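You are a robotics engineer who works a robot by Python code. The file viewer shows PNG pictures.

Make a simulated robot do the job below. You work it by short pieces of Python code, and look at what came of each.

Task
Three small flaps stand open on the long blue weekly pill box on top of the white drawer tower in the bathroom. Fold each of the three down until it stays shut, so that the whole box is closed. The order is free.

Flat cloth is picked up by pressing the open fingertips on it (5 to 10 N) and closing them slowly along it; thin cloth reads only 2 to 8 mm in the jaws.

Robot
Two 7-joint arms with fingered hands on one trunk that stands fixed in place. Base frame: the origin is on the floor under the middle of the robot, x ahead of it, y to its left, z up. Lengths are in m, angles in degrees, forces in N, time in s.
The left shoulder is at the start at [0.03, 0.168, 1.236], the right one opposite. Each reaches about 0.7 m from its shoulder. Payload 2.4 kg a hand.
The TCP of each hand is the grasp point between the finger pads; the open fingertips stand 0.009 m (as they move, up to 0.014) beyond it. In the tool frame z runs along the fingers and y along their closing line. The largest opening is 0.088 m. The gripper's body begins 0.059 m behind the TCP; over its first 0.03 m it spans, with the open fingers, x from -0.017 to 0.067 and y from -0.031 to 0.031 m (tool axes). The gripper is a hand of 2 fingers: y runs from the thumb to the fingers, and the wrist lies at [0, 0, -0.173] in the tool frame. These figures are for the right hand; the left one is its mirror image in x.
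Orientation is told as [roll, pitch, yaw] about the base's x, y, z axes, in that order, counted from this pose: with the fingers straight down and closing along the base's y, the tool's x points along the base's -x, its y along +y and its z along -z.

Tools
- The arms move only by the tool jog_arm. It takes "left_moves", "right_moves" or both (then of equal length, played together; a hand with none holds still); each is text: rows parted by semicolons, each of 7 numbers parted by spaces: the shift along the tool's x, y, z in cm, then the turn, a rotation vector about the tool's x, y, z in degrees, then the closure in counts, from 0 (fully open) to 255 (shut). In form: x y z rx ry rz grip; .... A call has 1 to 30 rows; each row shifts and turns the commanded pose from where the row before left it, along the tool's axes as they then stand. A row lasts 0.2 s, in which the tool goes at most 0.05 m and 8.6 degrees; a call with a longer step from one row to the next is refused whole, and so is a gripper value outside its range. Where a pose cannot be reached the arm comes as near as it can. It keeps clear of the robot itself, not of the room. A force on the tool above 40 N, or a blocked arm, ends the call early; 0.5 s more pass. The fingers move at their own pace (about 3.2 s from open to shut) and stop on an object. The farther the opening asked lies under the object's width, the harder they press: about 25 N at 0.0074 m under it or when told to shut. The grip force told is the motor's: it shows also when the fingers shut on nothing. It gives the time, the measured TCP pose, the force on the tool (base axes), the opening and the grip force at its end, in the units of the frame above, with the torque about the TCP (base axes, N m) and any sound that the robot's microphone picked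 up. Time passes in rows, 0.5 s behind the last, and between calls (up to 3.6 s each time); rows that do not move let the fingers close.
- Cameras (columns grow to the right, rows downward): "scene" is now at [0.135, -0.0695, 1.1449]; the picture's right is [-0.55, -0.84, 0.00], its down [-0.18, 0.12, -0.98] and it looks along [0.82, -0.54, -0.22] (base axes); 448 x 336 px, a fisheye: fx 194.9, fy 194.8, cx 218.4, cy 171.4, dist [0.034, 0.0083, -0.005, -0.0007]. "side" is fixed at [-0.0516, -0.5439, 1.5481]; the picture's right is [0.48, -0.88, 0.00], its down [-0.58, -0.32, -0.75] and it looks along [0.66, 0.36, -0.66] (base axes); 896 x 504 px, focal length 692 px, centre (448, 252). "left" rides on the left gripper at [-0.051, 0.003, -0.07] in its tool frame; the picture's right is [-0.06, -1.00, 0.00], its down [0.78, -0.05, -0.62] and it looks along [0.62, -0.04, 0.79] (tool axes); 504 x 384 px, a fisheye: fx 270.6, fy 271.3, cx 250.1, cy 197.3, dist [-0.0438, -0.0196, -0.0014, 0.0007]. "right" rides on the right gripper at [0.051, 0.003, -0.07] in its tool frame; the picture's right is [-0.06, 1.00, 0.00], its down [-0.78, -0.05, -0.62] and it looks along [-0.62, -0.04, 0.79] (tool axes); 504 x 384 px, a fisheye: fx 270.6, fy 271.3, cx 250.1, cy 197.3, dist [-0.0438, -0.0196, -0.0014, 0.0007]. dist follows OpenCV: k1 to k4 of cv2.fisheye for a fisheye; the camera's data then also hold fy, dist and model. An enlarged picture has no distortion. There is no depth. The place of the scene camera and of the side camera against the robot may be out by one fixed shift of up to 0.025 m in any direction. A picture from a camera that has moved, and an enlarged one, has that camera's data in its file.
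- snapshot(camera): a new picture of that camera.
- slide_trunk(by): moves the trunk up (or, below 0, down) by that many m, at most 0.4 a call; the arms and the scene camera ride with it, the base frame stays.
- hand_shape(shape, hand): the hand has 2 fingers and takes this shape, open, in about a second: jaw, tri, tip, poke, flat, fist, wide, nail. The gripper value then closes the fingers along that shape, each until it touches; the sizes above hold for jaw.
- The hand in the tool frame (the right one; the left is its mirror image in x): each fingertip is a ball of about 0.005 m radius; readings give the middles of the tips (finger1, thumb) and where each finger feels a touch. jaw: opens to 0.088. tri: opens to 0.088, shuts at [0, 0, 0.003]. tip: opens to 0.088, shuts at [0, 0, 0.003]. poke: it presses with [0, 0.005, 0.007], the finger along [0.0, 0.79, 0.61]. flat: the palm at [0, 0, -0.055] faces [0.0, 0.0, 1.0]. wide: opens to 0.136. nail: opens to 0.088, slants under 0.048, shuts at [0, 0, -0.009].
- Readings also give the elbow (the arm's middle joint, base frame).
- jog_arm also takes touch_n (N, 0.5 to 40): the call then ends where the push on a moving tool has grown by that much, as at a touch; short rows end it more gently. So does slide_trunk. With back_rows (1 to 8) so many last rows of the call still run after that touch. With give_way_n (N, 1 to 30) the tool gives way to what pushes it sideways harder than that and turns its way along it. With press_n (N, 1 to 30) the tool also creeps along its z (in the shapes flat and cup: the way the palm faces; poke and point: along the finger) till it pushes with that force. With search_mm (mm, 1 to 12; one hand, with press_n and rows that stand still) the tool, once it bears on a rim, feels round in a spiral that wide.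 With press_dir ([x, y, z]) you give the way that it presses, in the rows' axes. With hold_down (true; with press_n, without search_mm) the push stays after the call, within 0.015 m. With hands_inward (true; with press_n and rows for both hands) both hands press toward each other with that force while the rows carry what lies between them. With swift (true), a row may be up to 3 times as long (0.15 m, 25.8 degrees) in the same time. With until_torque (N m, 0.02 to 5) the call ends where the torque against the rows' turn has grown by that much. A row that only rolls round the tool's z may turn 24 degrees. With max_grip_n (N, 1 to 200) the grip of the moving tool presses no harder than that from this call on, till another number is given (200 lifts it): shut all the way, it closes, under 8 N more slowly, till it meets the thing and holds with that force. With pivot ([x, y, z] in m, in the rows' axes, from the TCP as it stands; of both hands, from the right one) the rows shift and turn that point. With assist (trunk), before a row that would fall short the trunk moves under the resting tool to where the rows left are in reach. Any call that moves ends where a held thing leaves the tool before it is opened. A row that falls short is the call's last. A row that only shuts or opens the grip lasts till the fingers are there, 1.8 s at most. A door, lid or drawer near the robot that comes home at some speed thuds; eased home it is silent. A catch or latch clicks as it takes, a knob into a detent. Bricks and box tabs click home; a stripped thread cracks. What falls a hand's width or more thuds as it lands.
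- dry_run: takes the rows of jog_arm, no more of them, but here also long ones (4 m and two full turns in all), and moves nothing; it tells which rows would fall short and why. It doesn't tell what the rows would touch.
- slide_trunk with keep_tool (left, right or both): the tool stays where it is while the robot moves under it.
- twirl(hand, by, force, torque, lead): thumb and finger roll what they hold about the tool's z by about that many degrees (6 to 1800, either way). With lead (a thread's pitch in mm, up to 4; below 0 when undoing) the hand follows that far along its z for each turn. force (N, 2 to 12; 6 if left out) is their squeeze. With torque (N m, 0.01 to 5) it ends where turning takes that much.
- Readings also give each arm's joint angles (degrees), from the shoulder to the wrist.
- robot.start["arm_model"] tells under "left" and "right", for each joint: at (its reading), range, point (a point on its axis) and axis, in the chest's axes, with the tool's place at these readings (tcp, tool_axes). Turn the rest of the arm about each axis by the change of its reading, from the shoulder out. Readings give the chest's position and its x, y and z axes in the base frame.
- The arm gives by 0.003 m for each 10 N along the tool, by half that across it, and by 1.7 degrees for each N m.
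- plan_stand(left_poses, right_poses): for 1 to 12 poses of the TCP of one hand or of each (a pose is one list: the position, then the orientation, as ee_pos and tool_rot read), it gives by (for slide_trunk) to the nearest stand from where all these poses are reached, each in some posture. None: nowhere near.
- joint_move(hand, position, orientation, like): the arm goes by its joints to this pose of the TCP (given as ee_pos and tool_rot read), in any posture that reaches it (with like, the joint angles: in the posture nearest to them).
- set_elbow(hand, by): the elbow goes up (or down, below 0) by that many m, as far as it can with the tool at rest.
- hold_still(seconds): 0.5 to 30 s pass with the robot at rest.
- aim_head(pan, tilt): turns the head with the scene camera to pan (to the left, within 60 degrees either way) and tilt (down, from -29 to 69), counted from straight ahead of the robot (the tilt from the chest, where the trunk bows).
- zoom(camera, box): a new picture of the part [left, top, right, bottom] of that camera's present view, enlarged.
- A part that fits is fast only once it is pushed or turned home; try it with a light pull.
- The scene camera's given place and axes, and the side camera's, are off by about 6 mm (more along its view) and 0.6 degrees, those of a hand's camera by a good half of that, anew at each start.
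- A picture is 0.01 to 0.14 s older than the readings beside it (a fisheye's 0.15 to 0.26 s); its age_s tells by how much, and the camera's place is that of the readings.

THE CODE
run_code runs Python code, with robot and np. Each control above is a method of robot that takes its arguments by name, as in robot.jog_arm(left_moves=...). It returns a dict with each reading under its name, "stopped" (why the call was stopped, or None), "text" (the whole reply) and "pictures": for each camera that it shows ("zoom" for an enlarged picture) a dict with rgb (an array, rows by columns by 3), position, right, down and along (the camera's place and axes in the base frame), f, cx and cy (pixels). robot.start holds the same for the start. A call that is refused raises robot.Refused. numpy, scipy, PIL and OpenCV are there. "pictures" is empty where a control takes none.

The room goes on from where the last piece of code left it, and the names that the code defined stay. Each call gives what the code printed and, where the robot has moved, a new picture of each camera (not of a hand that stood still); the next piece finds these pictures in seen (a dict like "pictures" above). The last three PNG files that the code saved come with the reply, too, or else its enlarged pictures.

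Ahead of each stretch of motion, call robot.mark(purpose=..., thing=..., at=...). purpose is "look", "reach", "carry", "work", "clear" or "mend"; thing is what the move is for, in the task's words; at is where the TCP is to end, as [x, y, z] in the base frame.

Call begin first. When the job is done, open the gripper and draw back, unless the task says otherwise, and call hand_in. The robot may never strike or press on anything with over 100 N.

Request:
begin()

```text
The code runs in /workdir/runs/start0.
time_s: 0.0
left_ee_pos: [0.3829, -0.0183, 1.1705]
left_tool_rot: [0.1, 0.0, 0.0]
left_wrist_force: [-0.1, 0.4, -0.4]
left_moment: [-0.03, 0.02, 0.03]
left_width: 0.0879
left_grip_force: 0.0
left_shape: jaw
left_fingertips: [[0.0006, 0.0496, 0.0032], [-0.0002, -0.0503, 0.0029]]
left_joint angles: [92.3, 12.5, -66.9, 89.4, -90.3, 113.1, -13.2]
left_elbow: [0.3, 0.2012, 1.2449]
right_ee_pos: [0.2614, -0.4035, 1.1525]
right_tool_rot: [0.0, 0.2, 0.0]
right_wrist_force: [-0.1, 0.2, -0.6]
right_moment: [0.06, 0.0, -0.01]
right_width: 0.0877
right_grip_force: 0.1
right_shape: jaw
right_fingertips: [[0.0011, 0.0495, 0.0039], [0.0003, -0.049, 0.0021]]
right_joint angles: [-31.3, 82.3, 58.9, 111.6, 93.2, -115.6, -73.4]
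right_elbow: [0.0376, -0.438, 1.218]
trunk travel left (down, up): [-0.465, 0.385]
chest position: [0.0133, -0.0013, 1.2358]
chest axes: [[0.9991, 0.0005, -0.0427], [-0.0004, 1.0, 0.0017], [0.0427, -0.0017, 0.9991]]
head pan, tilt: [-33.3, 12.3]
at 0 s; pictures: scene, right, left, side
```

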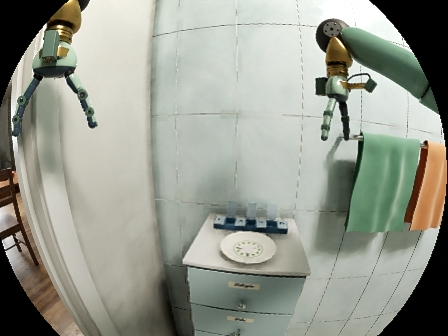

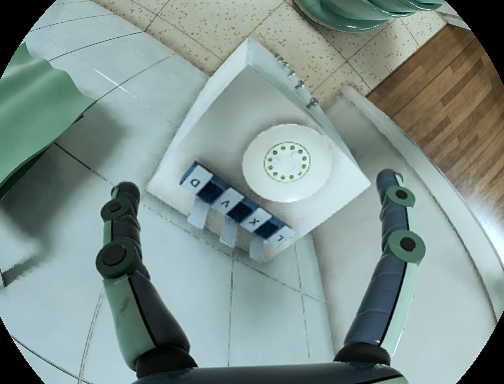

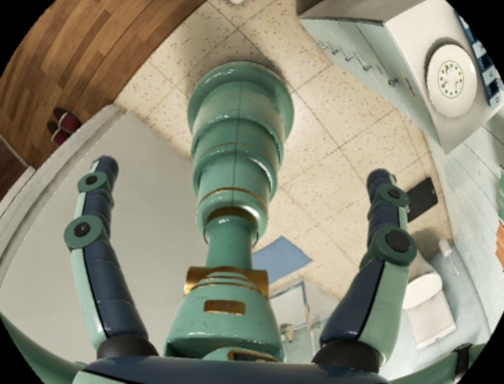

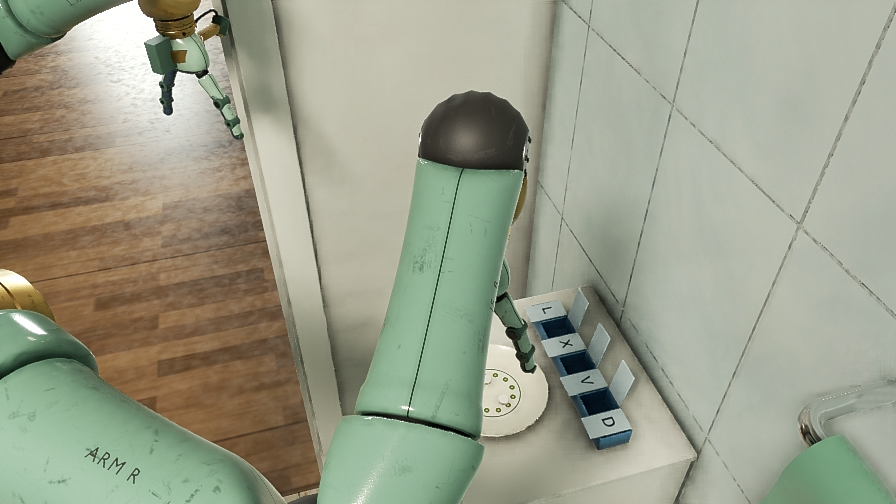

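```python
from PIL import Image
import cv2
print(robot.start.keys())
for k,p in robot.start['pictures'].items():
    print(k,{a:b for a,b in p.items() if a!='rgb'})
zs=robot.zoom(camera='side',box=[500,270,700,470])['pictures']['zoom']
zr=robot.zoom(camera='right',box=[165,145,305,275])['pictures']['zoom']
zc=robot.zoom(camera='scene',box=[200,185,305,265])['pictures']['zoom']
for p in (zs,zr,zc): print(p['rgb'].shape,{a:b for a,b in p.items() if a!='rgb'})
print(robot.start['arm_model'])
```

```text
dict_keys(['stopped', 'text', 'time_s', 'left_ee_pos', 'left_tool_rot', 'left_wrist_force', 'left_moment', 'left_width', 'left_grip_force', 'left_shape', 'left_fingertips', 'left_joint angles', 'left_elbow', 'right_ee_pos', 'right_tool_rot', 'right_wrist_force', 'right_moment', 'right_width', 'right_grip_force', 'right_shape', 'right_fingertips', 'right_joint angles', 'right_elbow', 'trunk travel left (down, up)', 'chest position', 'chest axes', 'head pan, tilt', 'pictures', 'arm_model'])
scene {'position': array([ 0.135 , -0.0695,  1.1449]), 'right': array([-5.481e-01, -8.364e-01,  1.000e-04]), 'down': array([-0.1808,  0.1183, -0.9764]), 'along': array([ 0.8166, -0.5352, -0.2161]), 'f': 194.9, 'cx': 218.4, 'cy': 171.4, 'fy': 194.8, 'dist': array([ 0.034 ,  0.0083, -0.005 , -0.0007]), 'model': 'fisheye', 'age_s': 0.193}
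right {'position': array([ 0.2084, -0.3998,  1.2213]), 'right': array([ 5.990e-02,  9.982e-01, -6.000e-04]), 'down': array([ 0.7843, -0.0467,  0.6186]), 'along': array([ 0.6174, -0.0375, -0.7858]), 'f': 270.6, 'cx': 250.1, 'cy': 197.3, 'fy': 271.3, 'dist': array([-0.0438, -0.0196, -0.0014,  0.0007]), 'model': 'fisheye', 'age_s': 0.159}
left {'position': array([ 0.4348, -0.0141,  1.2404]), 'right': array([ 0.0625, -0.998 , -0.0018]), 'down': array([-0.7839, -0.0502,  0.6189]), 'along': array([-0.6179, -0.0373, -0.7854]), 'f': 270.6, 'cx': 250.1, 'cy': 197.3, 'fy': 271.3, 'dist': array([-0.0438, -0.0196, -0.0014,  0.0007]), 'model': 'fisheye', 'age_s': 0.246}
side {'position': array([-0.0516, -0.5439,  1.5481]), 'right': array([ 0.4811, -0.8767,  0.    ]), 'down': array([-0.5826, -0.3197, -0.7473]), 'along': array([ 0.6551,  0.3595, -0.6645]), 'f': 692.4, 'cx': 448.0, 'cy': 252.0, 'age_s': 0.064}
(504, 896, 3) {'position': array([-0.0516, -0.5439,  1.5481]), 'right': array([ 0.4811, -0.8767,  0.    ]), 'down': array([-0.5826, -0.3197, -0.7473]), 'along': array([ 0.6551,  0.3595, -0.6645]), 'f': 1744.8, 'cx': 65.0, 'cy': -45.4, 'age_s': 0.064}
(504, 504, 3) {'position': array([ 0.2084, -0.3998,  1.2213]), 'right': array([ 5.990e-02,  9.982e-01, -6.000e-04]), 'down': array([ 0.7843, -0.0467,  0.6186]), 'along': array([ 0.6174, -0.0375, -0.7858]), 'f': 914.8, 'cx': 309.0, 'cy': 203.9, 'age_s': 0.159}
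(448, 448, 3) {'position': array([ 0.135 , -0.0695,  1.1449]), 'right': array([-5.481e-01, -8.364e-01,  1.000e-04]), 'down': array([-0.1808,  0.1183, -0.9764]), 'along': array([ 0.8166, -0.5352, -0.2161]), 'f': 731.9, 'cx': 74.1, 'cy': -3.9, 'age_s': 0.193}
{'left': {'at': [92.3, 12.52, -66.89, 89.39, -90.35, 113.05, -13.19], 'range': [[-66.0, 170.0], [-23.0, 147.0], [-147.0, 147.0], [2.0, 144.0], [-164.0, 164.0], [-115.0, 115.0], [-172.0, 172.0]], 'point': [[0.0165, 0.1058, 0.0001], [0.0165, 0.1699, 0.0], [0.0956, 0.1875, 0.0034], [0.2852, 0.2039, 0.0223], [0.3274, 0.1387, 0.0555], [0.3601, -0.0132, 0.1238], [0.3625, -0.0134, 0.0689]], 'axis': [[-0.0001, -1.0, 0.0017], [-0.0429, 0.0017, 0.9991], [-0.9753, -0.2168, -0.0415], [0.1245, -0.3848, -0.9146], [-0.1927, 0.8948, -0.4027], [0.9726, 0.2287, 0.0428], [-0.0445, 0.0024, 0.999]], 'slides': [False, False, False, False, False, False, False], 'tcp': [0.3678, -0.0136, -0.0491], 'tool_axes': [[-0.999, -0.0004, -0.0445], [-0.0003, 1.0, -0.0024], [0.0445, -0.0024, -0.999]]}, 'right': {'at': [-31.27, 82.31, 58.93, 111.62, 93.15, -115.62, -73.4], 'range': [[-66.0, 170.0], [-23.0, 147.0], [-147.0, 147.0], [2.0, 144.0], [-164.0, 164.0], [-115.0, 115.0], [-172.0, 172.0]], 'point': [[0.0165, -0.1016, 0.0005], [0.0165, -0.1657, 0.0006], [0.0109, -0.2461, -0.0086], [0.0219, -0.4369, -0.0173], [0.0965, -0.4426, 0.022], [0.2397, -0.3986, 0.1017], [0.2422, -0.3988, 0.0467]], 'axis': [[-0.0001, -1.0, 0.0017], [-0.8562, 0.0009, 0.5167], [-0.0692, -0.9912, -0.1129], [-0.4691, -0.0675, 0.8805], [0.844, 0.2593, 0.4695], [0.2855, -0.9582, 0.0161], [0.0446, -0.0035, -0.999]], 'slides': [False, False, False, False, False, False, False], 'tcp': [0.2475, -0.3992, -0.0713], 'tool_axes': [[-0.999, -0.0003, -0.0446], [-0.0002, 1.0, -0.0035], [0.0446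, -0.0035, -0.999]]}}
at 0 s; pictures: 002_zoom.png, 003_zoom.png, 004_zoom.png
```

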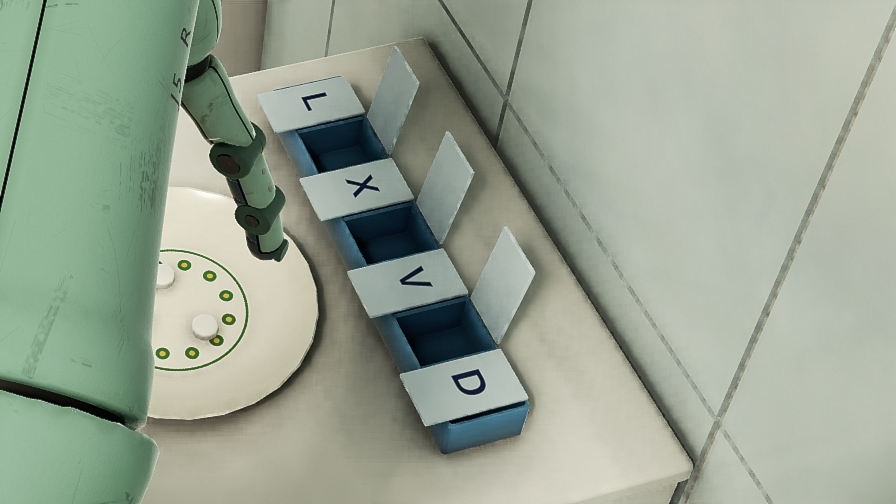

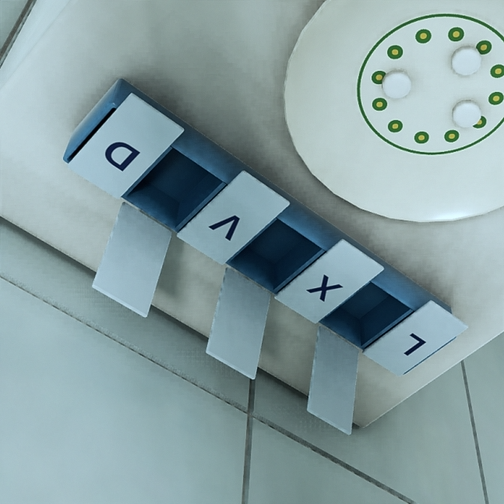

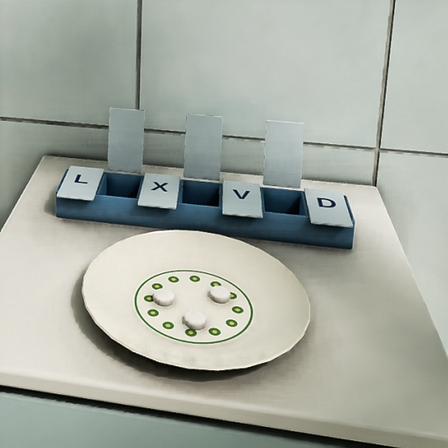

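```python
np.set_printoptions(precision=4,suppress=True,linewidth=150)
def ray(p,uv):
    if p.get('model')=='fisheye':
        K=np.array([[p['f'],0,p['cx']],[0,p['fy'],p['cy']],[0,0,1.]])
        x,y=cv2.fisheye.undistortPoints(np.array([[uv]],float),K,np.array(p['dist'],float))[0,0]
    else:
        x=(uv[0]-p['cx'])/p['f'];y=(uv[1]-p['cy'])/p['f']
    d=p['along']+x*p['right']+y*p['down']
    return np.array(p['position']),d/np.linalg.norm(d)
def proj(p,P):
    d=np.array(P)-p['position'];c=np.array([d@p['right'],d@p['down'],d@p['along']])
    if p.get('model')=='fisheye':
        K=np.array([[p['f'],0,p['cx']],[0,p['fy'],p['cy']],[0,0,1.]])
        return cv2.fisheye.projectPoints(c.reshape(1,1,3),np.zeros(3),np.zeros(3),K,np.array(p['dist'],float))[0][0,0]
    return np.array([p['cx']+p['f']*c[0]/c[2],p['cy']+p['f']*c[1]/c[2]])
def tri(obs):
    A=np.zeros((3,3));b=np.zeros(3)
    for p,uv in obs:
        o,d=ray(p,uv);M=np.eye(3)-np.outer(d,d);A+=M;b+=M@o
    P=np.linalg.solve(A,b)
    return P,[np.round(proj(p,P)-uv,1) for p,uv in obs]
pts={
'S_tipV':((506,227),(146,318),(266,120)),'S_tipD':((535,271),(93,286),(304,123)),
'J_tipX':((448,131),(253,379),(187,113)),'J_tipV':((474,172),(207,350),(222,116)),
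'M_tipL':((396,46),(350,434),(109,107)),'M_tipX':((419,83),(307,410),(144,110)),
'S_hV':((471,296),(172,232),(264,184)),'S_hD':((499,345),(123,202),(300,187)),
'J_hX':((417,202),(270,295),(184,177)),'J_hV':((441,243),(227,268),(220,180)),
'M_hL':((367,115),(359,348),(108,169)),'M_hX':((390,154),(319,324),(142,173)),
'D_fS':((400,374),(184,128),(310,221)),'D_fo':((424,425),(132,93),(353,226)),'D_bo':((528,399),(69,163),(344,193)),'D_bS':((500,349),(120,198),(304,189)),
'V_fJ':((347,271),(290,202),(222,212)),'V_fS':((370,317),(243,170),(262,217)),'V_bS':((468,293),(177,235),(260,185)),'V_bJ':((443,249),(224,265),(223,181)),
'X_fM':((300,179),(384,268),(138,204)),'X_fJ':((321,221),(342,239),(176,208)),'X_bJ':((414,198),(275,296),(181,177)),'X_bM':((392,158),(317,323),(145,174)),
'L_fo':((257,94),(468,327),(57,195)),'L_fM':((276,133),(430,300),(93,199)),'L_bM':((366,112),(363,351),(104,169)),'L_bo':((343,76),(402,375),(70,167)),
}
P={}
for k,(a,b,c) in pts.items():
    P[k],e=tri([(zs,a),(zr,b),(zc,c)])
    print(k,P[k],e, tri([(zr,b),(zc,c)])[0])
print('tower corners', tri([(zs,(424,38)),(zr,(362,428)),(zc,(43,156))]), tri([(zs,(693,465)),(zc,(377,186))]))
```

```text
S_tipV [ 0.4903 -0.4803  0.9345] [array([14.3, -0.4]), array([19.1, -6.2]), array([ 4.2, -1.9])] [ 0.5039 -0.4922  0.9251]
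S_tipD [ 0.4705 -0.4995  0.935 ] [array([13.8,  2.2]), array([20.1, -4.5]), array([ 4.1, -2.5])] [ 0.4831 -0.5123  0.925 ]
J_tipX [ 0.5328 -0.4378  0.935 ] [array([13.2,  0.1]), array([16.7, -5.5]), array([ 3.2, -1.5])] [ 0.546  -0.4471  0.9269]
J_tipV [ 0.5137 -0.4569  0.9345] [array([12.9,  1.1]), array([17.3, -3.7]), array([ 3.7, -1.3])] [ 0.5261 -0.4667  0.9262]
M_tipL [ 0.5768 -0.3948  0.9342] [array([11.9, -1.5]), array([14. , -5.6]), array([ 2.8, -0.8])] [ 0.5898 -0.4018  0.9276]
M_tipX [ 0.5571 -0.4144  0.9344] [array([12.7, -0.4]), array([15.4, -5.7]), array([ 2.8, -1.3])] [ 0.5703 -0.4226  0.927 ]
S_hV [ 0.4832 -0.4737  0.8864] [array([13.,  2.]), array([17.1, -3.3]), array([ 3.7, -1.6])] [ 0.4947 -0.4844  0.8762]
S_hD [ 0.4645 -0.4936  0.8857] [array([13.5,  0.2]), array([18. , -3.2]), array([ 4.9, -0.9])] [ 0.476  -0.5052  0.8753]
J_hX [ 0.527  -0.4313  0.8853] [array([12.6,  0.5]), array([14.9, -4.8]), array([ 2.8, -1.4])] [ 0.5391 -0.44    0.8763]
J_hV [ 0.5072 -0.4506  0.886 ] [array([12.7,  1.2]), array([15.7, -4.4]), array([ 3. , -1.7])] [ 0.519  -0.4602  0.8765]
M_hL [ 0.5688 -0.3881  0.8861] [array([11.1,  1. ]), array([13. , -3.2]), array([ 2.3, -0.8])] [ 0.5801 -0.3947  0.8785]
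M_hX [ 0.5504 -0.4081  0.885 ] [array([11.7,  0.8]), array([13.8, -3.7]), array([ 2.6, -0.9])] [ 0.562  -0.4156  0.8768]
D_fS [ 0.4274 -0.4598  0.885 ] [array([13.4,  2.1]), array([19. , -0.3]), array([ 5.5, -0.1])] [ 0.4363 -0.4694  0.8756]
D_fo [ 0.4071 -0.4787  0.8858] [array([14.4,  2.1]), array([20.3, -2. ]), array([ 5.4, -1.1])] [ 0.4162 -0.4898  0.8754]
D_bo [ 0.4413 -0.514   0.8859] [array([12.6,  2.4]), array([18.2, -2.4]), array([ 4.3, -1.9])] [ 0.4515 -0.5261  0.8751]
D_bS [ 0.4623 -0.4948  0.8852] [array([13.2,  1.3]), array([17.8, -3.4]), array([ 4.3, -1.6])] [ 0.4736 -0.5064  0.8746]
V_fJ [ 0.4703 -0.417   0.885 ] [array([12.7,  1.6]), array([16.2, -2. ]), array([ 3.7, -0.2])] [ 0.4795 -0.4248  0.8767]
V_fS [ 0.4508 -0.4366  0.8846] [array([13.5,  1.9]), array([17.6, -2.3]), array([ 4.1, -0.7])] [ 0.4602 -0.4455  0.8755]
V_bS [ 0.4856 -0.4718  0.8852] [array([13.3,  1.4]), array([17. , -4.3]), array([ 3.5, -1.8])] [ 0.4974 -0.4826  0.8749]
V_bJ [ 0.5055 -0.4522  0.8852] [array([12.6,  0.1]), array([15.1, -5. ]), array([ 3.1, -1.4])] [ 0.5171 -0.4615  0.8761]
X_fM [ 0.5133 -0.3745  0.8847] [array([11.7,  0.7]), array([13.5, -3.9]), array([ 2.2, -0.7])] [ 0.5227 -0.3806  0.8775]
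X_fJ [ 0.4938 -0.3941  0.8844] [array([12.3,  0.5]), array([14.7, -3.7]), array([ 2.8, -0.5])] [ 0.5033 -0.401   0.8767]
X_bJ [ 0.5282 -0.4291  0.8855] [array([12.1,  1.1]), array([14.5, -4.2]), array([ 2.6, -1.4])] [ 0.5397 -0.4374  0.8767]
X_bM [ 0.549  -0.4096  0.8847] [array([11.4,  0.1]), array([12.9, -4.9]), array([ 2.1, -1.3])] [ 0.5603 -0.4168  0.8768]
L_fo [ 0.5562 -0.3317  0.8854] [array([10.9,  0.4]), array([12. , -4.4]), array([ 1.4, -0.8])] [ 0.5659 -0.3366  0.8789]
L_fM [ 0.5368 -0.3513  0.8845] [array([11.5, -0.1]), array([13.1, -3.8]), array([ 2.3, -0.2])] [ 0.5467 -0.3568  0.8777]
L_bM [ 0.5718 -0.3864  0.8853] [array([10.8,  0.2]), array([12.4, -3.7]), array([ 2.3, -0.6])] [ 0.5829 -0.3926  0.878 ]
L_bo [ 0.5909 -0.3659  0.8852] [array([10.6, -0.4]), array([11.4, -5.2]), array([ 1.6, -1.2])] [ 0.6023 -0.3716  0.8782]
tower corners (array([ 0.6676, -0.3875,  0.8592]), [array([10.9, -2.3]), array([11.5, -5.6]), array([ 2.6, -0.7])]) (array([ 0.4612, -0.5823,  0.8614]), [array([ 0.4, -2.4]), array([1. , 1.1])])
at 0 s; pictures: none, as the robot has not moved
```

```python
from scipy.spatial.transform import Rotation as Rot
zh=robot.zoom(camera='scene',box=[285,10,415,150])['pictures']['zoom']
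zh2=robot.zoom(camera='side',box=[110,0,280,150])['pictures']['zoom']
zh3=robot.zoom(camera='side',box=[560,350,660,460])['pictures']['zoom']
R0=np.diag([-1.,1,-1])
def rot2R(rpy): return Rot.from_euler('xyz',rpy,degrees=True).as_matrix()@R0
def R2rot(R): return Rot.from_matrix(R@R0.T).as_euler('xyz',degrees=True)
u=P['L_bo']-P['D_bo'];u[2]=0;u/=np.linalg.norm(u);Z=np.array([0,0,1.]);f=np.cross(Z,u)
print(u,f)
def toolR(tilt,side=0):
    R=np.stack([f,u,-Z],1)
    R=Rot.from_rotvec(-u*np.radians(tilt)).as_matrix()@R
    R=Rot.from_rotvec(-f*np.radians(side)).as_matrix()@R
    return R
for tilt in (15,20,25,30,35,40,45):
    R=toolR(tilt);ps=[]
    for a,b in (('M_hL','M_hX'),('S_hV','S_hD')):
        h=(P[a]+P[b])/2+np.array([.008,-.008,-.005])
        for d in (-.025*f+.07*Z,-.025*f+.04*Z,.04*f+.005*Z):
            ps.append([float(v) for v in list(h+d)+list(R2rot(R))])
    r=robot.plan_stand(right_poses=ps)
    print(tilt,R[:,2],R2rot(R),r['text'])
```

```text
[0.7107 0.7035 0.    ] [-0.7035  0.7107  0.    ]
15 [ 0.1821 -0.1839 -0.9659] [  0.     -15.     -45.2882] by: None
20 [ 0.2406 -0.2431 -0.9397] [  0.     -20.     -45.2882] by: None
25 [ 0.2973 -0.3003 -0.9063] [ -0.     -25.     -45.2882] by: None
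30 [ 0.3518 -0.3553 -0.866 ] [ -0.     -30.     -45.2882] by: None
35 [ 0.4035 -0.4076 -0.8192] [  0.     -35.     -45.2882] by: None
40 [ 0.4522 -0.4568 -0.766 ] [ -0.     -40.     -45.2882] by: -0.2
45 [ 0.4975 -0.5025 -0.7071] [ -0.     -45.     -45.2882] by: -0.2
at 0 s; pictures: scene, side, 005_zoom.png, 006_zoom.png, 007_zoom.png
```

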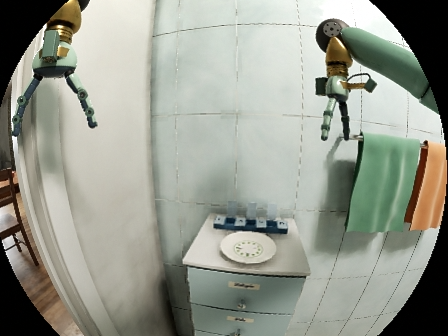

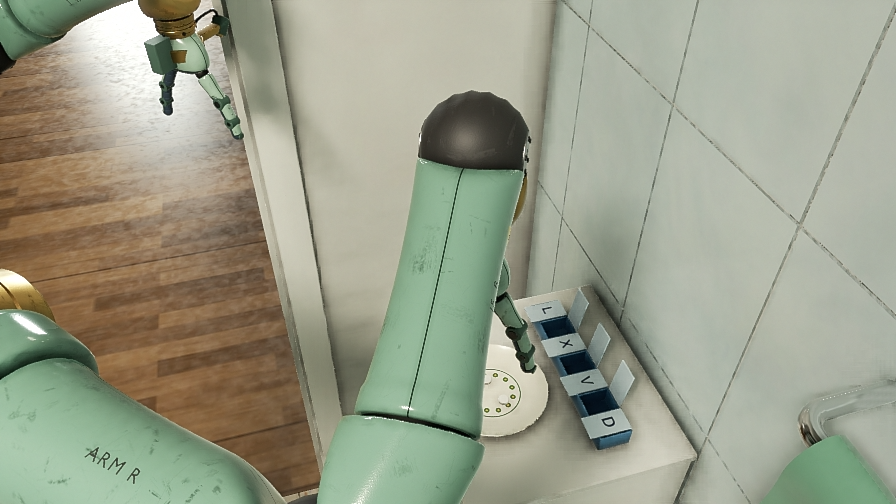

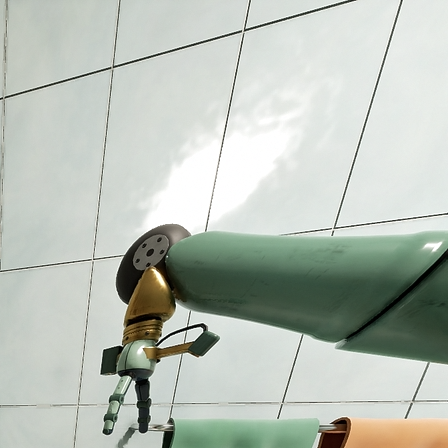

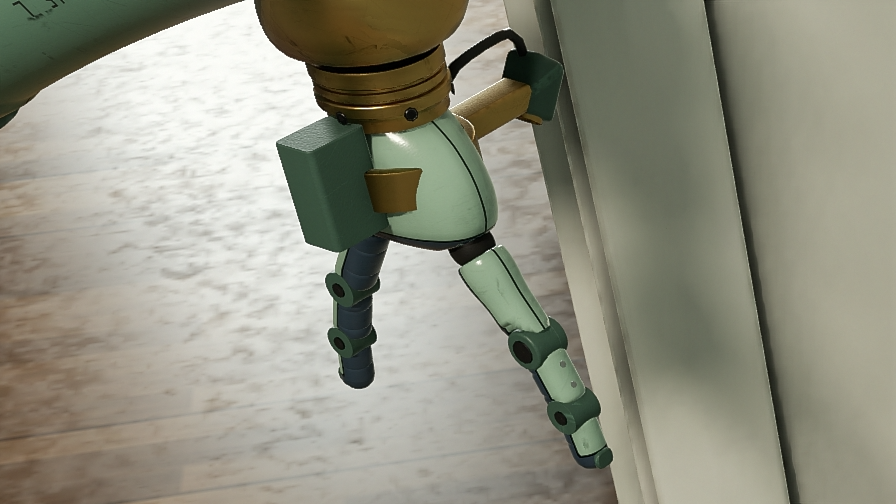

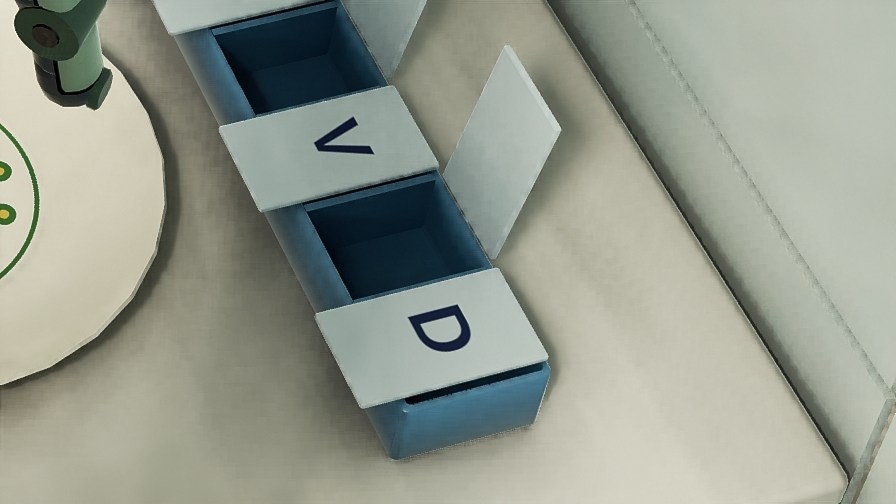

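```python
from scipy.optimize import least_squares
am=robot.start['arm_model']['right']
def fk(q,st):
    R=np.eye(3);t=np.zeros(3);pp=[]
    for i in range(7):
        a=np.array(am['axis'][i]);p=np.array(am['point'][i]);pp.append(R@p+t)
        Ri=Rot.from_rotvec(a/np.linalg.norm(a)*np.radians(q[i]-am['at'][i])).as_matrix()
        t=R@(p-Ri@p)+t;R=R@Ri
    C=np.array(st['chest axes']).T;c=np.array(st['chest position'])
    return C@(R@np.array(am['tcp'])+t)+c, C@R@np.array(am['tool_axes']).T,[C@p+c for p in pp]
print(fk(am['at'],robot.start))
for e in (2,10,15,20,25,30,40):
    q=list(am['at']);q[3]=e;pp=fk(q,robot.start)[2];print(e,np.linalg.norm(pp[5]-pp[1]))
def stand(ps):
    return robot.plan_stand(right_poses=[[float(v) for v in list(p)+list(R2rot(R))] for p,R in ps])['text']
for nm,a,b in (('S','S_hV','S_hD'),('J','J_hX','J_hV'),('M','M_hL','M_hX')):
    h=(P[a]+P[b])/2+np.array([.008,-.008,-.005])
    for side in (0,15):
        print(nm,side,toolR(30,side)[:,2]@u,[(t,stand([(h-.025*f+.045*Z,toolR(t,side))])[4:]) for t in (15,20,25,30,35,40)])
    print(' press',[(t,stand([(h+.036*f+.005*Z,toolR(t))])[4:]) for t in (5,10,15,20,25,30)])
za=robot.zoom(camera='scene',box=[312,112,360,148])['pictures']['zoom']
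zb=robot.zoom(camera='side',box=[490,330,570,390])['pictures']['zoom']
zd=robot.zoom(camera='scene',box=[70,100,110,135])['pictures']['zoom']
def tips(st,h):
    R=rot2R(st[h+'_tool_rot']);return [np.array(st[h+'_ee_pos'])+R@np.array(t) for t in st[h+'_fingertips']]
for p in (za,zb): print([proj(p,t) for t in tips(robot.start,'right')],p['f'])
for p in (zh2,zd): print([proj(p,t) for t in tips(robot.start,'left')],p['f'])
print([proj(robot.start['pictures']['right'],t) for t in tips(robot.start,'right')])
```

```text
(array([ 0.2577, -0.4003,  1.1533]), array([[-1.    , -0.0007,  0.0019],
       [-0.0007,  1.    , -0.0018],
       [-0.0019, -0.0018, -1.    ]]), [array([ 0.0298, -0.1029,  1.2354]), array([ 0.0299, -0.167 ,  1.2354]), array([ 0.0239, -0.2474,  1.2263]), array([ 0.0346, -0.4382,  1.2168]), array([ 0.1108, -0.4439,  1.2529]), array([ 0.2573, -0.4   ,  1.3265]), array([ 0.2574, -0.4001,  1.2714])])
2 0.520961510371832
10 0.5228865371752557
15 0.522798190712931
20 0.5217162570466132
25 0.5196428088738717
30 0.5165818149988821
40 0.5075224993161472
S 0 -2.6198573052433052e-17 [(15, 'None'), (20, 'None'), (25, '-0.2'), (30, '-0.2'), (35, '-0.2'), (40, '-0.2')]
S 15 0.22414386804201333 [(15, 'None'), (20, 'None'), (25, '-0.2'), (30, '-0.2'), (35, '-0.2'), (40, '-0.2')]
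 press [(5, '-0.2'), (10, '-0.2'), (15, '-0.2'), (20, '-0.2'), (25, '-0.2'), (30, '-0.2')]
J 0 -2.6198573052433052e-17 [(15, 'None'), (20, 'None'), (25, 'None'), (30, '-0.2'), (35, '-0.2'), (40, '-0.2')]
J 15 0.22414386804201333 [(15, 'None'), (20, 'None'), (25, '-0.2'), (30, '-0.2'), (35, '-0.2'), (40, '-0.2')]
 press [(5, 'None'), (10, '-0.2'), (15, '-0.2'), (20, '-0.2'), (25, '-0.2'), (30, '-0.2')]
M 0 -2.6198573052433052e-17 [(15, 'None'), (20, 'None'), (25, 'None'), (30, 'None'), (35, 'None'), (40, '-0.2')]
M 15 0.22414386804201333 [(15, 'None'), (20, 'None'), (25, 'None'), (30, '-0.2'), (35, '-0.2'), (40, '-0.2')]
 press [(5, 'None'), (10, 'None'), (15, '-0.2'), (20, '-0.2'), (25, '-0.3'), (30, '-0.3')]
[array([176.3563, 243.5151]), array([356.4645, 239.4914])] 1185.7
[array([-418.4685,  -48.5076]), array([573.7698, 338.9423])] 5815.9
[array([374.0646, 370.8952]), array([616.6181, 450.0949])] 2326.3
[array([-713.5597,  168.5512]), array([356.0907, 223.9143])] 1269.3
[array([386.0324, 179.4124]), array([116.1875, 197.1094])]
at 0 s; pictures: scene, side, 070_zoom.png, 071_zoom.png, 072_zoom.png
```

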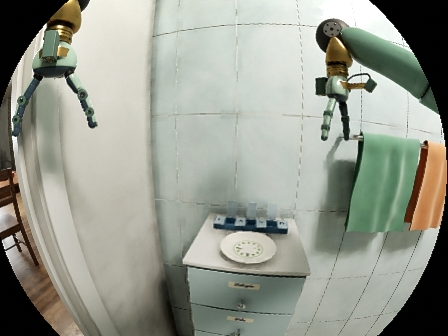

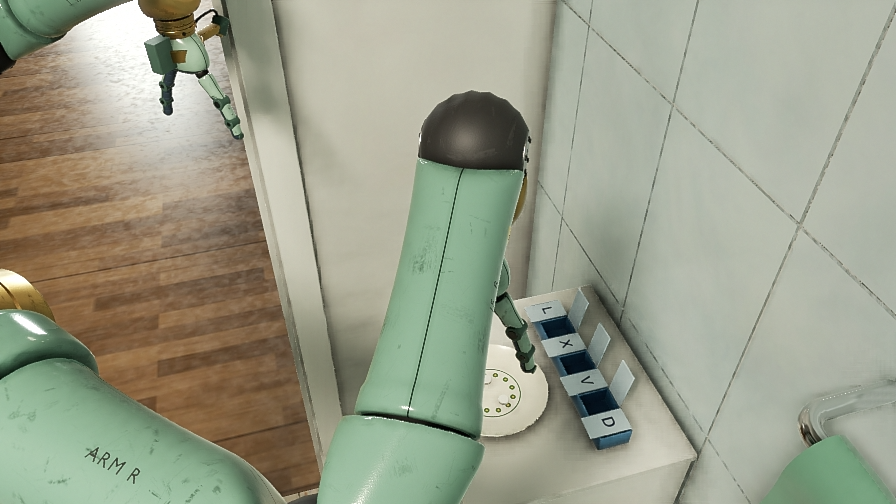

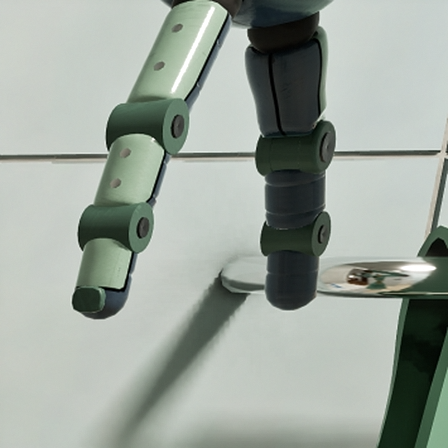

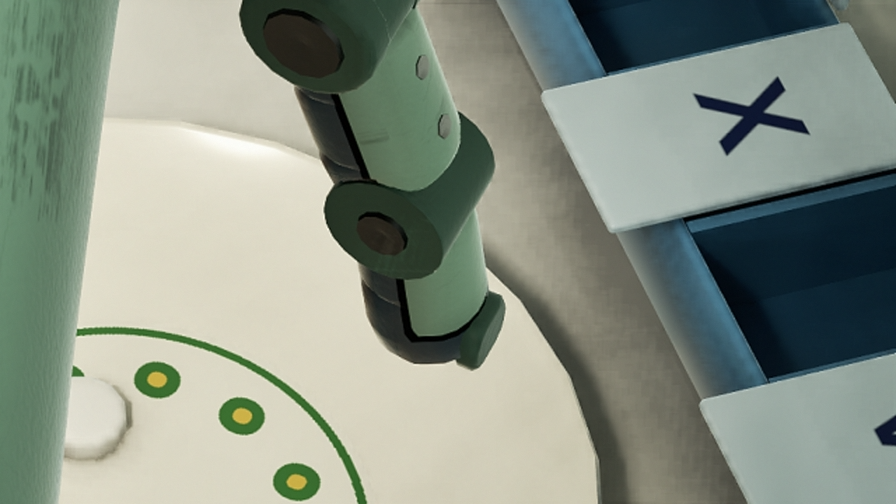

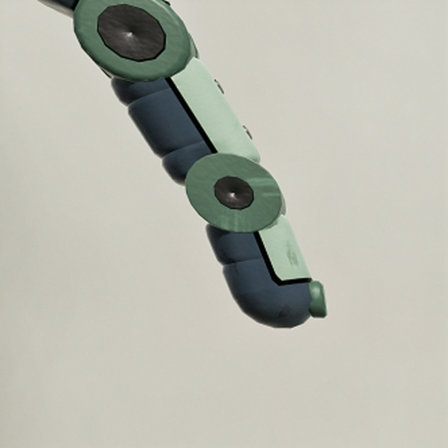

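```python
tr=tips(robot.start,'right');tl=tips(robot.start,'left')
# observations: (camera name, picture, point name or known point, uv)
OBS=[]
for k,(a,b,c) in pts.items(): OBS+= [('side',zs,k,a),('right',zr,k,b),('scene',zc,k,c)]
KN=[('scene',za,tr[0],(101,293)),('scene',za,tr[1],(291,286)),('side',zb,tr[1],(427,303)),('side',zh2,tl[0],(357,372)),('side',zh2,tl[1],(590,450)),('scene',zd,tl[1],(272,286))]
CN=['side','scene','right']
def corr(p,c):
    A=np.stack([p['right'],p['down'],p['along']],1);B=A@Rot.from_rotvec(c[3:]).as_matrix()
    q=dict(p);q['position']=p['position']+A@c[:3];q['right'],q['down'],q['along']=B.T;return q
def bundle(OBS,KN):
    names=sorted({o[2] for o in OBS})
    def res(x):
        C={n:x[6*i:6*i+6] for i,n in enumerate(CN)};X={n:x[18+3*i:21+3*i] for i,n in enumerate(names)};r=[];cache={}
        def g(c,p):
            if id(p) not in cache: cache[id(p)]=corr(p,C[c])
            return cache[id(p)]
        for c,p,k,uv in OBS: r+=list((proj(g(c,p),X[k])-uv)/1.5)
        for c,p,k,uv in KN: r+=list((proj(g(c,p),k)-uv)/p['f']*((k-p['position'])@p['along'])/.001)
        for c,s,a in (('side',.015,.6),('scene',.015,.6),('right',.003,.35)): r+=list(C[c][:3]/s)+list(C[c][3:]/np.radians(a))
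        return np.array(r)
    s=least_squares(res,np.r_[np.zeros(18),np.concatenate([P[n] for n in names])],x_scale=.01)
    x=s.x;print('rms',np.sqrt(np.mean(s.fun**2)))
    return {n:x[6*i:6*i+6] for i,n in enumerate(CN)},{n:x[18+3*i:21+3*i] for i,n in enumerate(names)}
C,X=bundle(OBS,KN)
for c in C: print(c,C[c][:3],np.degrees(C[c][3:]))
for k in X: print(k,X[k])
sp=robot.start['pictures'];S0=corr(sp['scene'],C['scene']);D0=corr(sp['side'],C['side']);R0c=corr(sp['right'],C['right'])
print('front corners',tri([(S0,(182,262)),(R0c,(371,183)),(sp['left'],(385,22))]),tri([(S0,(310,273)),(R0c,(247,66))]))
# things under the left hand as it sinks
im=sp['scene']['rgb'].copy();im2=sp['side']['rgb'].copy();im3=sp['left']['rgb'].copy()
for t in tl+tr+[sp['left']['position']+np.array([.016,0,0])]:
    for dz in np.arange(0,.23,.02):
        for I,c in ((im,S0),(im2,D0),(im3,sp['left'])):
            if (t-dz*Z-c['position'])@c['along']>0.005: cv2.circle(I,tuple(int(v) for v in proj(c,t-dz*Z)),2,(255,0,0),-1)
Image.fromarray(im).resize((896,672)).save('a.png');Image.fromarray(im2).save('b.png');Image.fromarray(im3).save('c.png')
```

```text
rms 0.3436975294729849
side [ 0.0126  0.0025 -0.0094] [ 0.1017 -0.145  -0.1197]
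scene [ 0.0148 -0.0089 -0.0022] [ 0.2138  0.0345 -0.1878]
right [-0.0011  0.0002 -0.0026] [ 0.052  -0.1644 -0.0354]
D_bS [ 0.4541 -0.5027  0.8973]
D_bo [ 0.4339 -0.5218  0.8974]
D_fS [ 0.4191 -0.4681  0.8975]
D_fo [ 0.3994 -0.4868  0.898 ]
J_hV [ 0.4979 -0.459   0.8986]
J_hX [ 0.5172 -0.44    0.8981]
J_tipV [ 0.5044 -0.4652  0.9459]
J_tipX [ 0.5228 -0.4463  0.9468]
L_bM [ 0.5611 -0.3957  0.8978]
L_bo [ 0.5799 -0.3755  0.8979]
L_fM [ 0.5262 -0.3613  0.8974]
L_fo [ 0.5455 -0.342   0.8982]
M_hL [ 0.5582 -0.3974  0.8987]
M_hX [ 0.54   -0.4171  0.8977]
M_tipL [ 0.566  -0.404   0.9459]
M_tipX [ 0.5466 -0.4233  0.9463]
S_hD [ 0.4562 -0.5016  0.8976]
S_hV [ 0.4745 -0.4818  0.8988]
S_tipD [ 0.4624 -0.5073  0.9463]
S_tipV [ 0.4815 -0.4883  0.946 ]
V_bJ [ 0.4963 -0.4606  0.8976]
V_bS [ 0.4767 -0.4799  0.8977]
V_fJ [ 0.4611 -0.4259  0.8978]
V_fS [ 0.442  -0.4452  0.8974]
X_bJ [ 0.5184 -0.4377  0.8981]
X_bM [ 0.5388 -0.4185  0.8973]
X_fJ [ 0.4841 -0.4034  0.8973]
X_fM [ 0.5033 -0.384   0.8976]
front corners (array([ 0.4709, -0.2072,  0.8642]), [array([-0.8,  0.3]), array([-0.8,  0.8]), array([0.3, 1.1])]) (array([ 0.2696, -0.4099,  0.868 ]), [array([-0., -0.]), array([-0. , -0.1])])
at 0 s; pictures: a.png, b.png, c.png
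```

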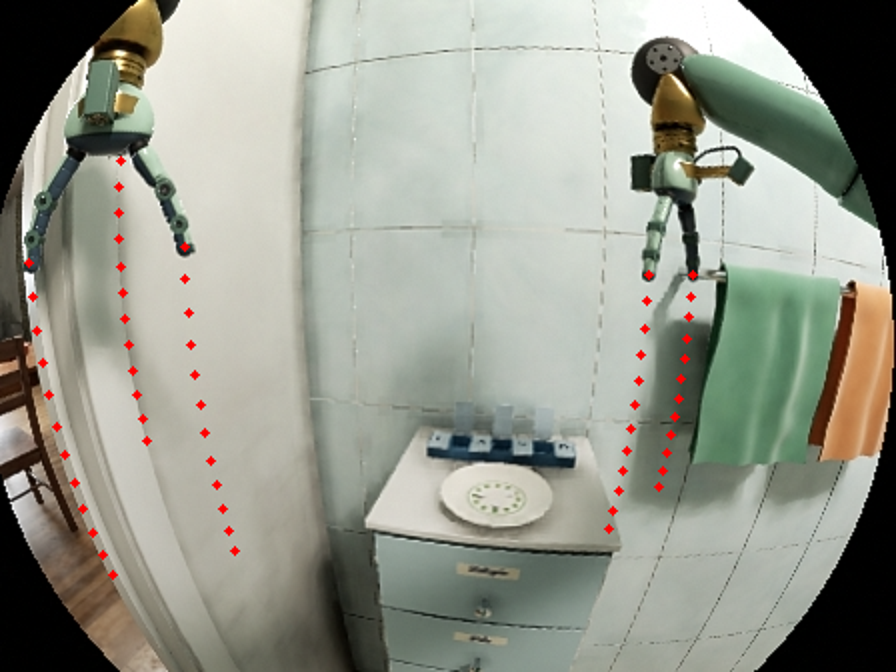

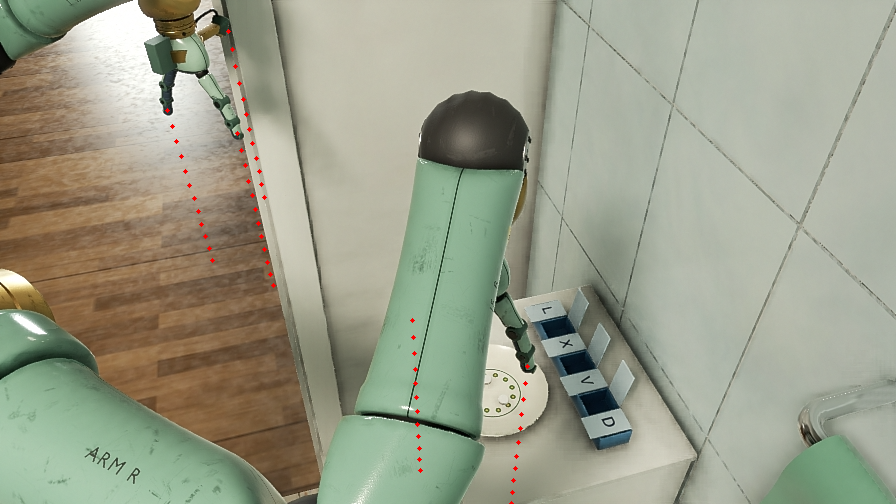

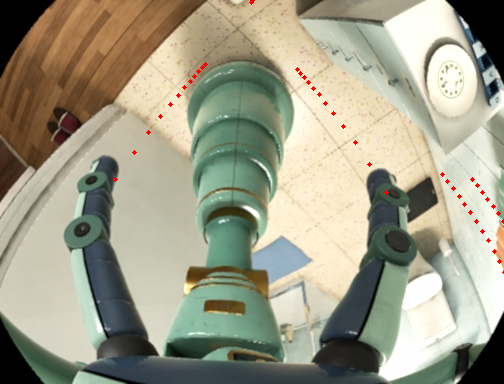

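```python
robot.mark(purpose='reach',thing='open flaps of the pill box',at=[0.2614,-0.4035,0.9825])
st=robot.slide_trunk(by=-0.17)
print(st['text'])
```

```text
time_s: 2.8
left_ee_pos: [0.3819, -0.0172, 1.0007]
left_tool_rot: [0.1, 0.0, 0.0]
left_wrist_force: [0.9, -0.2, -0.2]
left_moment: [0.02, -0.01, -0.01]
left_width: 0.0879
left_grip_force: 0.0
left_shape: jaw
left_fingertips: [[0.0006, 0.0496, 0.0032], [-0.0002, -0.0503, 0.0029]]
left_joint angles: [99.6, 14.6, -70.2, 94.8, -85.4, 110.2, -8.5]
left_elbow: [0.3169, 0.2105, 1.087]
right_ee_pos: [0.2604, -0.4034, 0.9829]
right_tool_rot: [0.0, 0.2, 0.0]
right_wrist_force: [-1.2, 0.6, 0.3]
right_moment: [0.02, 0.04, 0.0]
right_width: 0.0877
right_grip_force: 0.1
right_shape: jaw
right_fingertips: [[0.0011, 0.0495, 0.0039], [-0.0001, -0.0495, 0.0033]]
right_joint angles: [-45.6, 79.6, 78.4, 115.1, 95.1, -115.7, -73.5]
right_elbow: [0.0361, -0.4399, 1.0449]
trunk travel left (down, up): [-0.295, 0.555]
chest position: [0.0333, -0.0029, 1.0652]
chest axes: [[0.9927, 0.0002, -0.1203], [0.0, 1.0, 0.0016], [0.1203, -0.0016, 0.9927]]
head pan, tilt: [-33.3, 12.3]
at 3 s; pictures: scene, right, left, side
```

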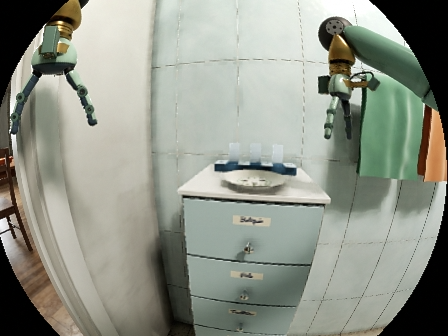

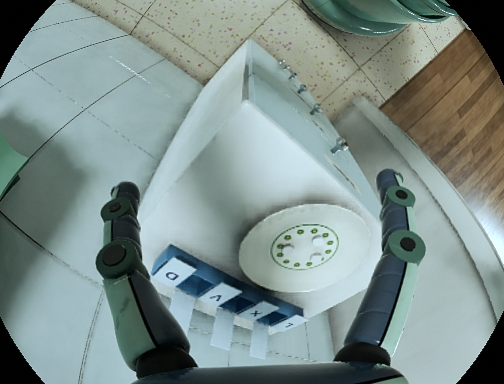

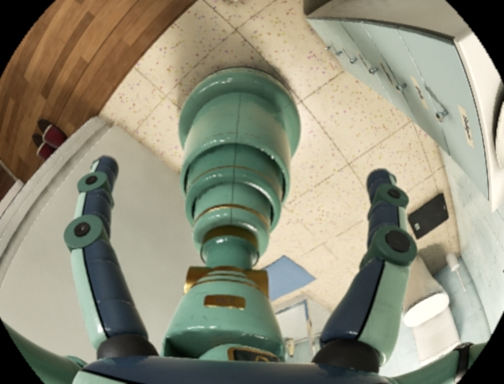

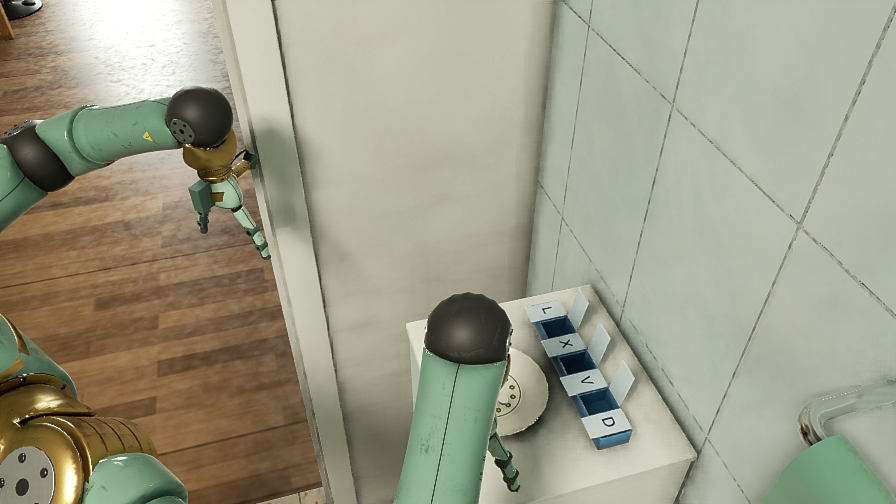

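```python
def over(p,cam,name,points,scale=2):
    I=np.array(Image.fromarray(p['rgb']).resize((p['rgb'].shape[1]*scale,p['rgb'].shape[0]*scale),Image.LANCZOS));c=corr(p,C[cam])
    for q in points:
        cv2.circle(I,tuple(int(round(v*scale)) for v in proj(c,q)),2,(255,0,0),-1)
    Image.fromarray(I).save(name)
zr2=robot.zoom(camera='right',box=[145,230,310,370])['pictures']['zoom']
zc2=robot.zoom(camera='scene',box=[210,125,302,205])['pictures']['zoom']
zs2=robot.zoom(camera='side',box=[470,430,570,504])['pictures']['zoom']
over(zr2,'right','a.png',X.values());over(zc2,'scene','b.png',X.values());over(zs2,'side','c.png',tips(st,'right'),1)
tr2=tips(st,'right')
```

```text
at 3 s; pictures: a.png, b.png, c.png
```

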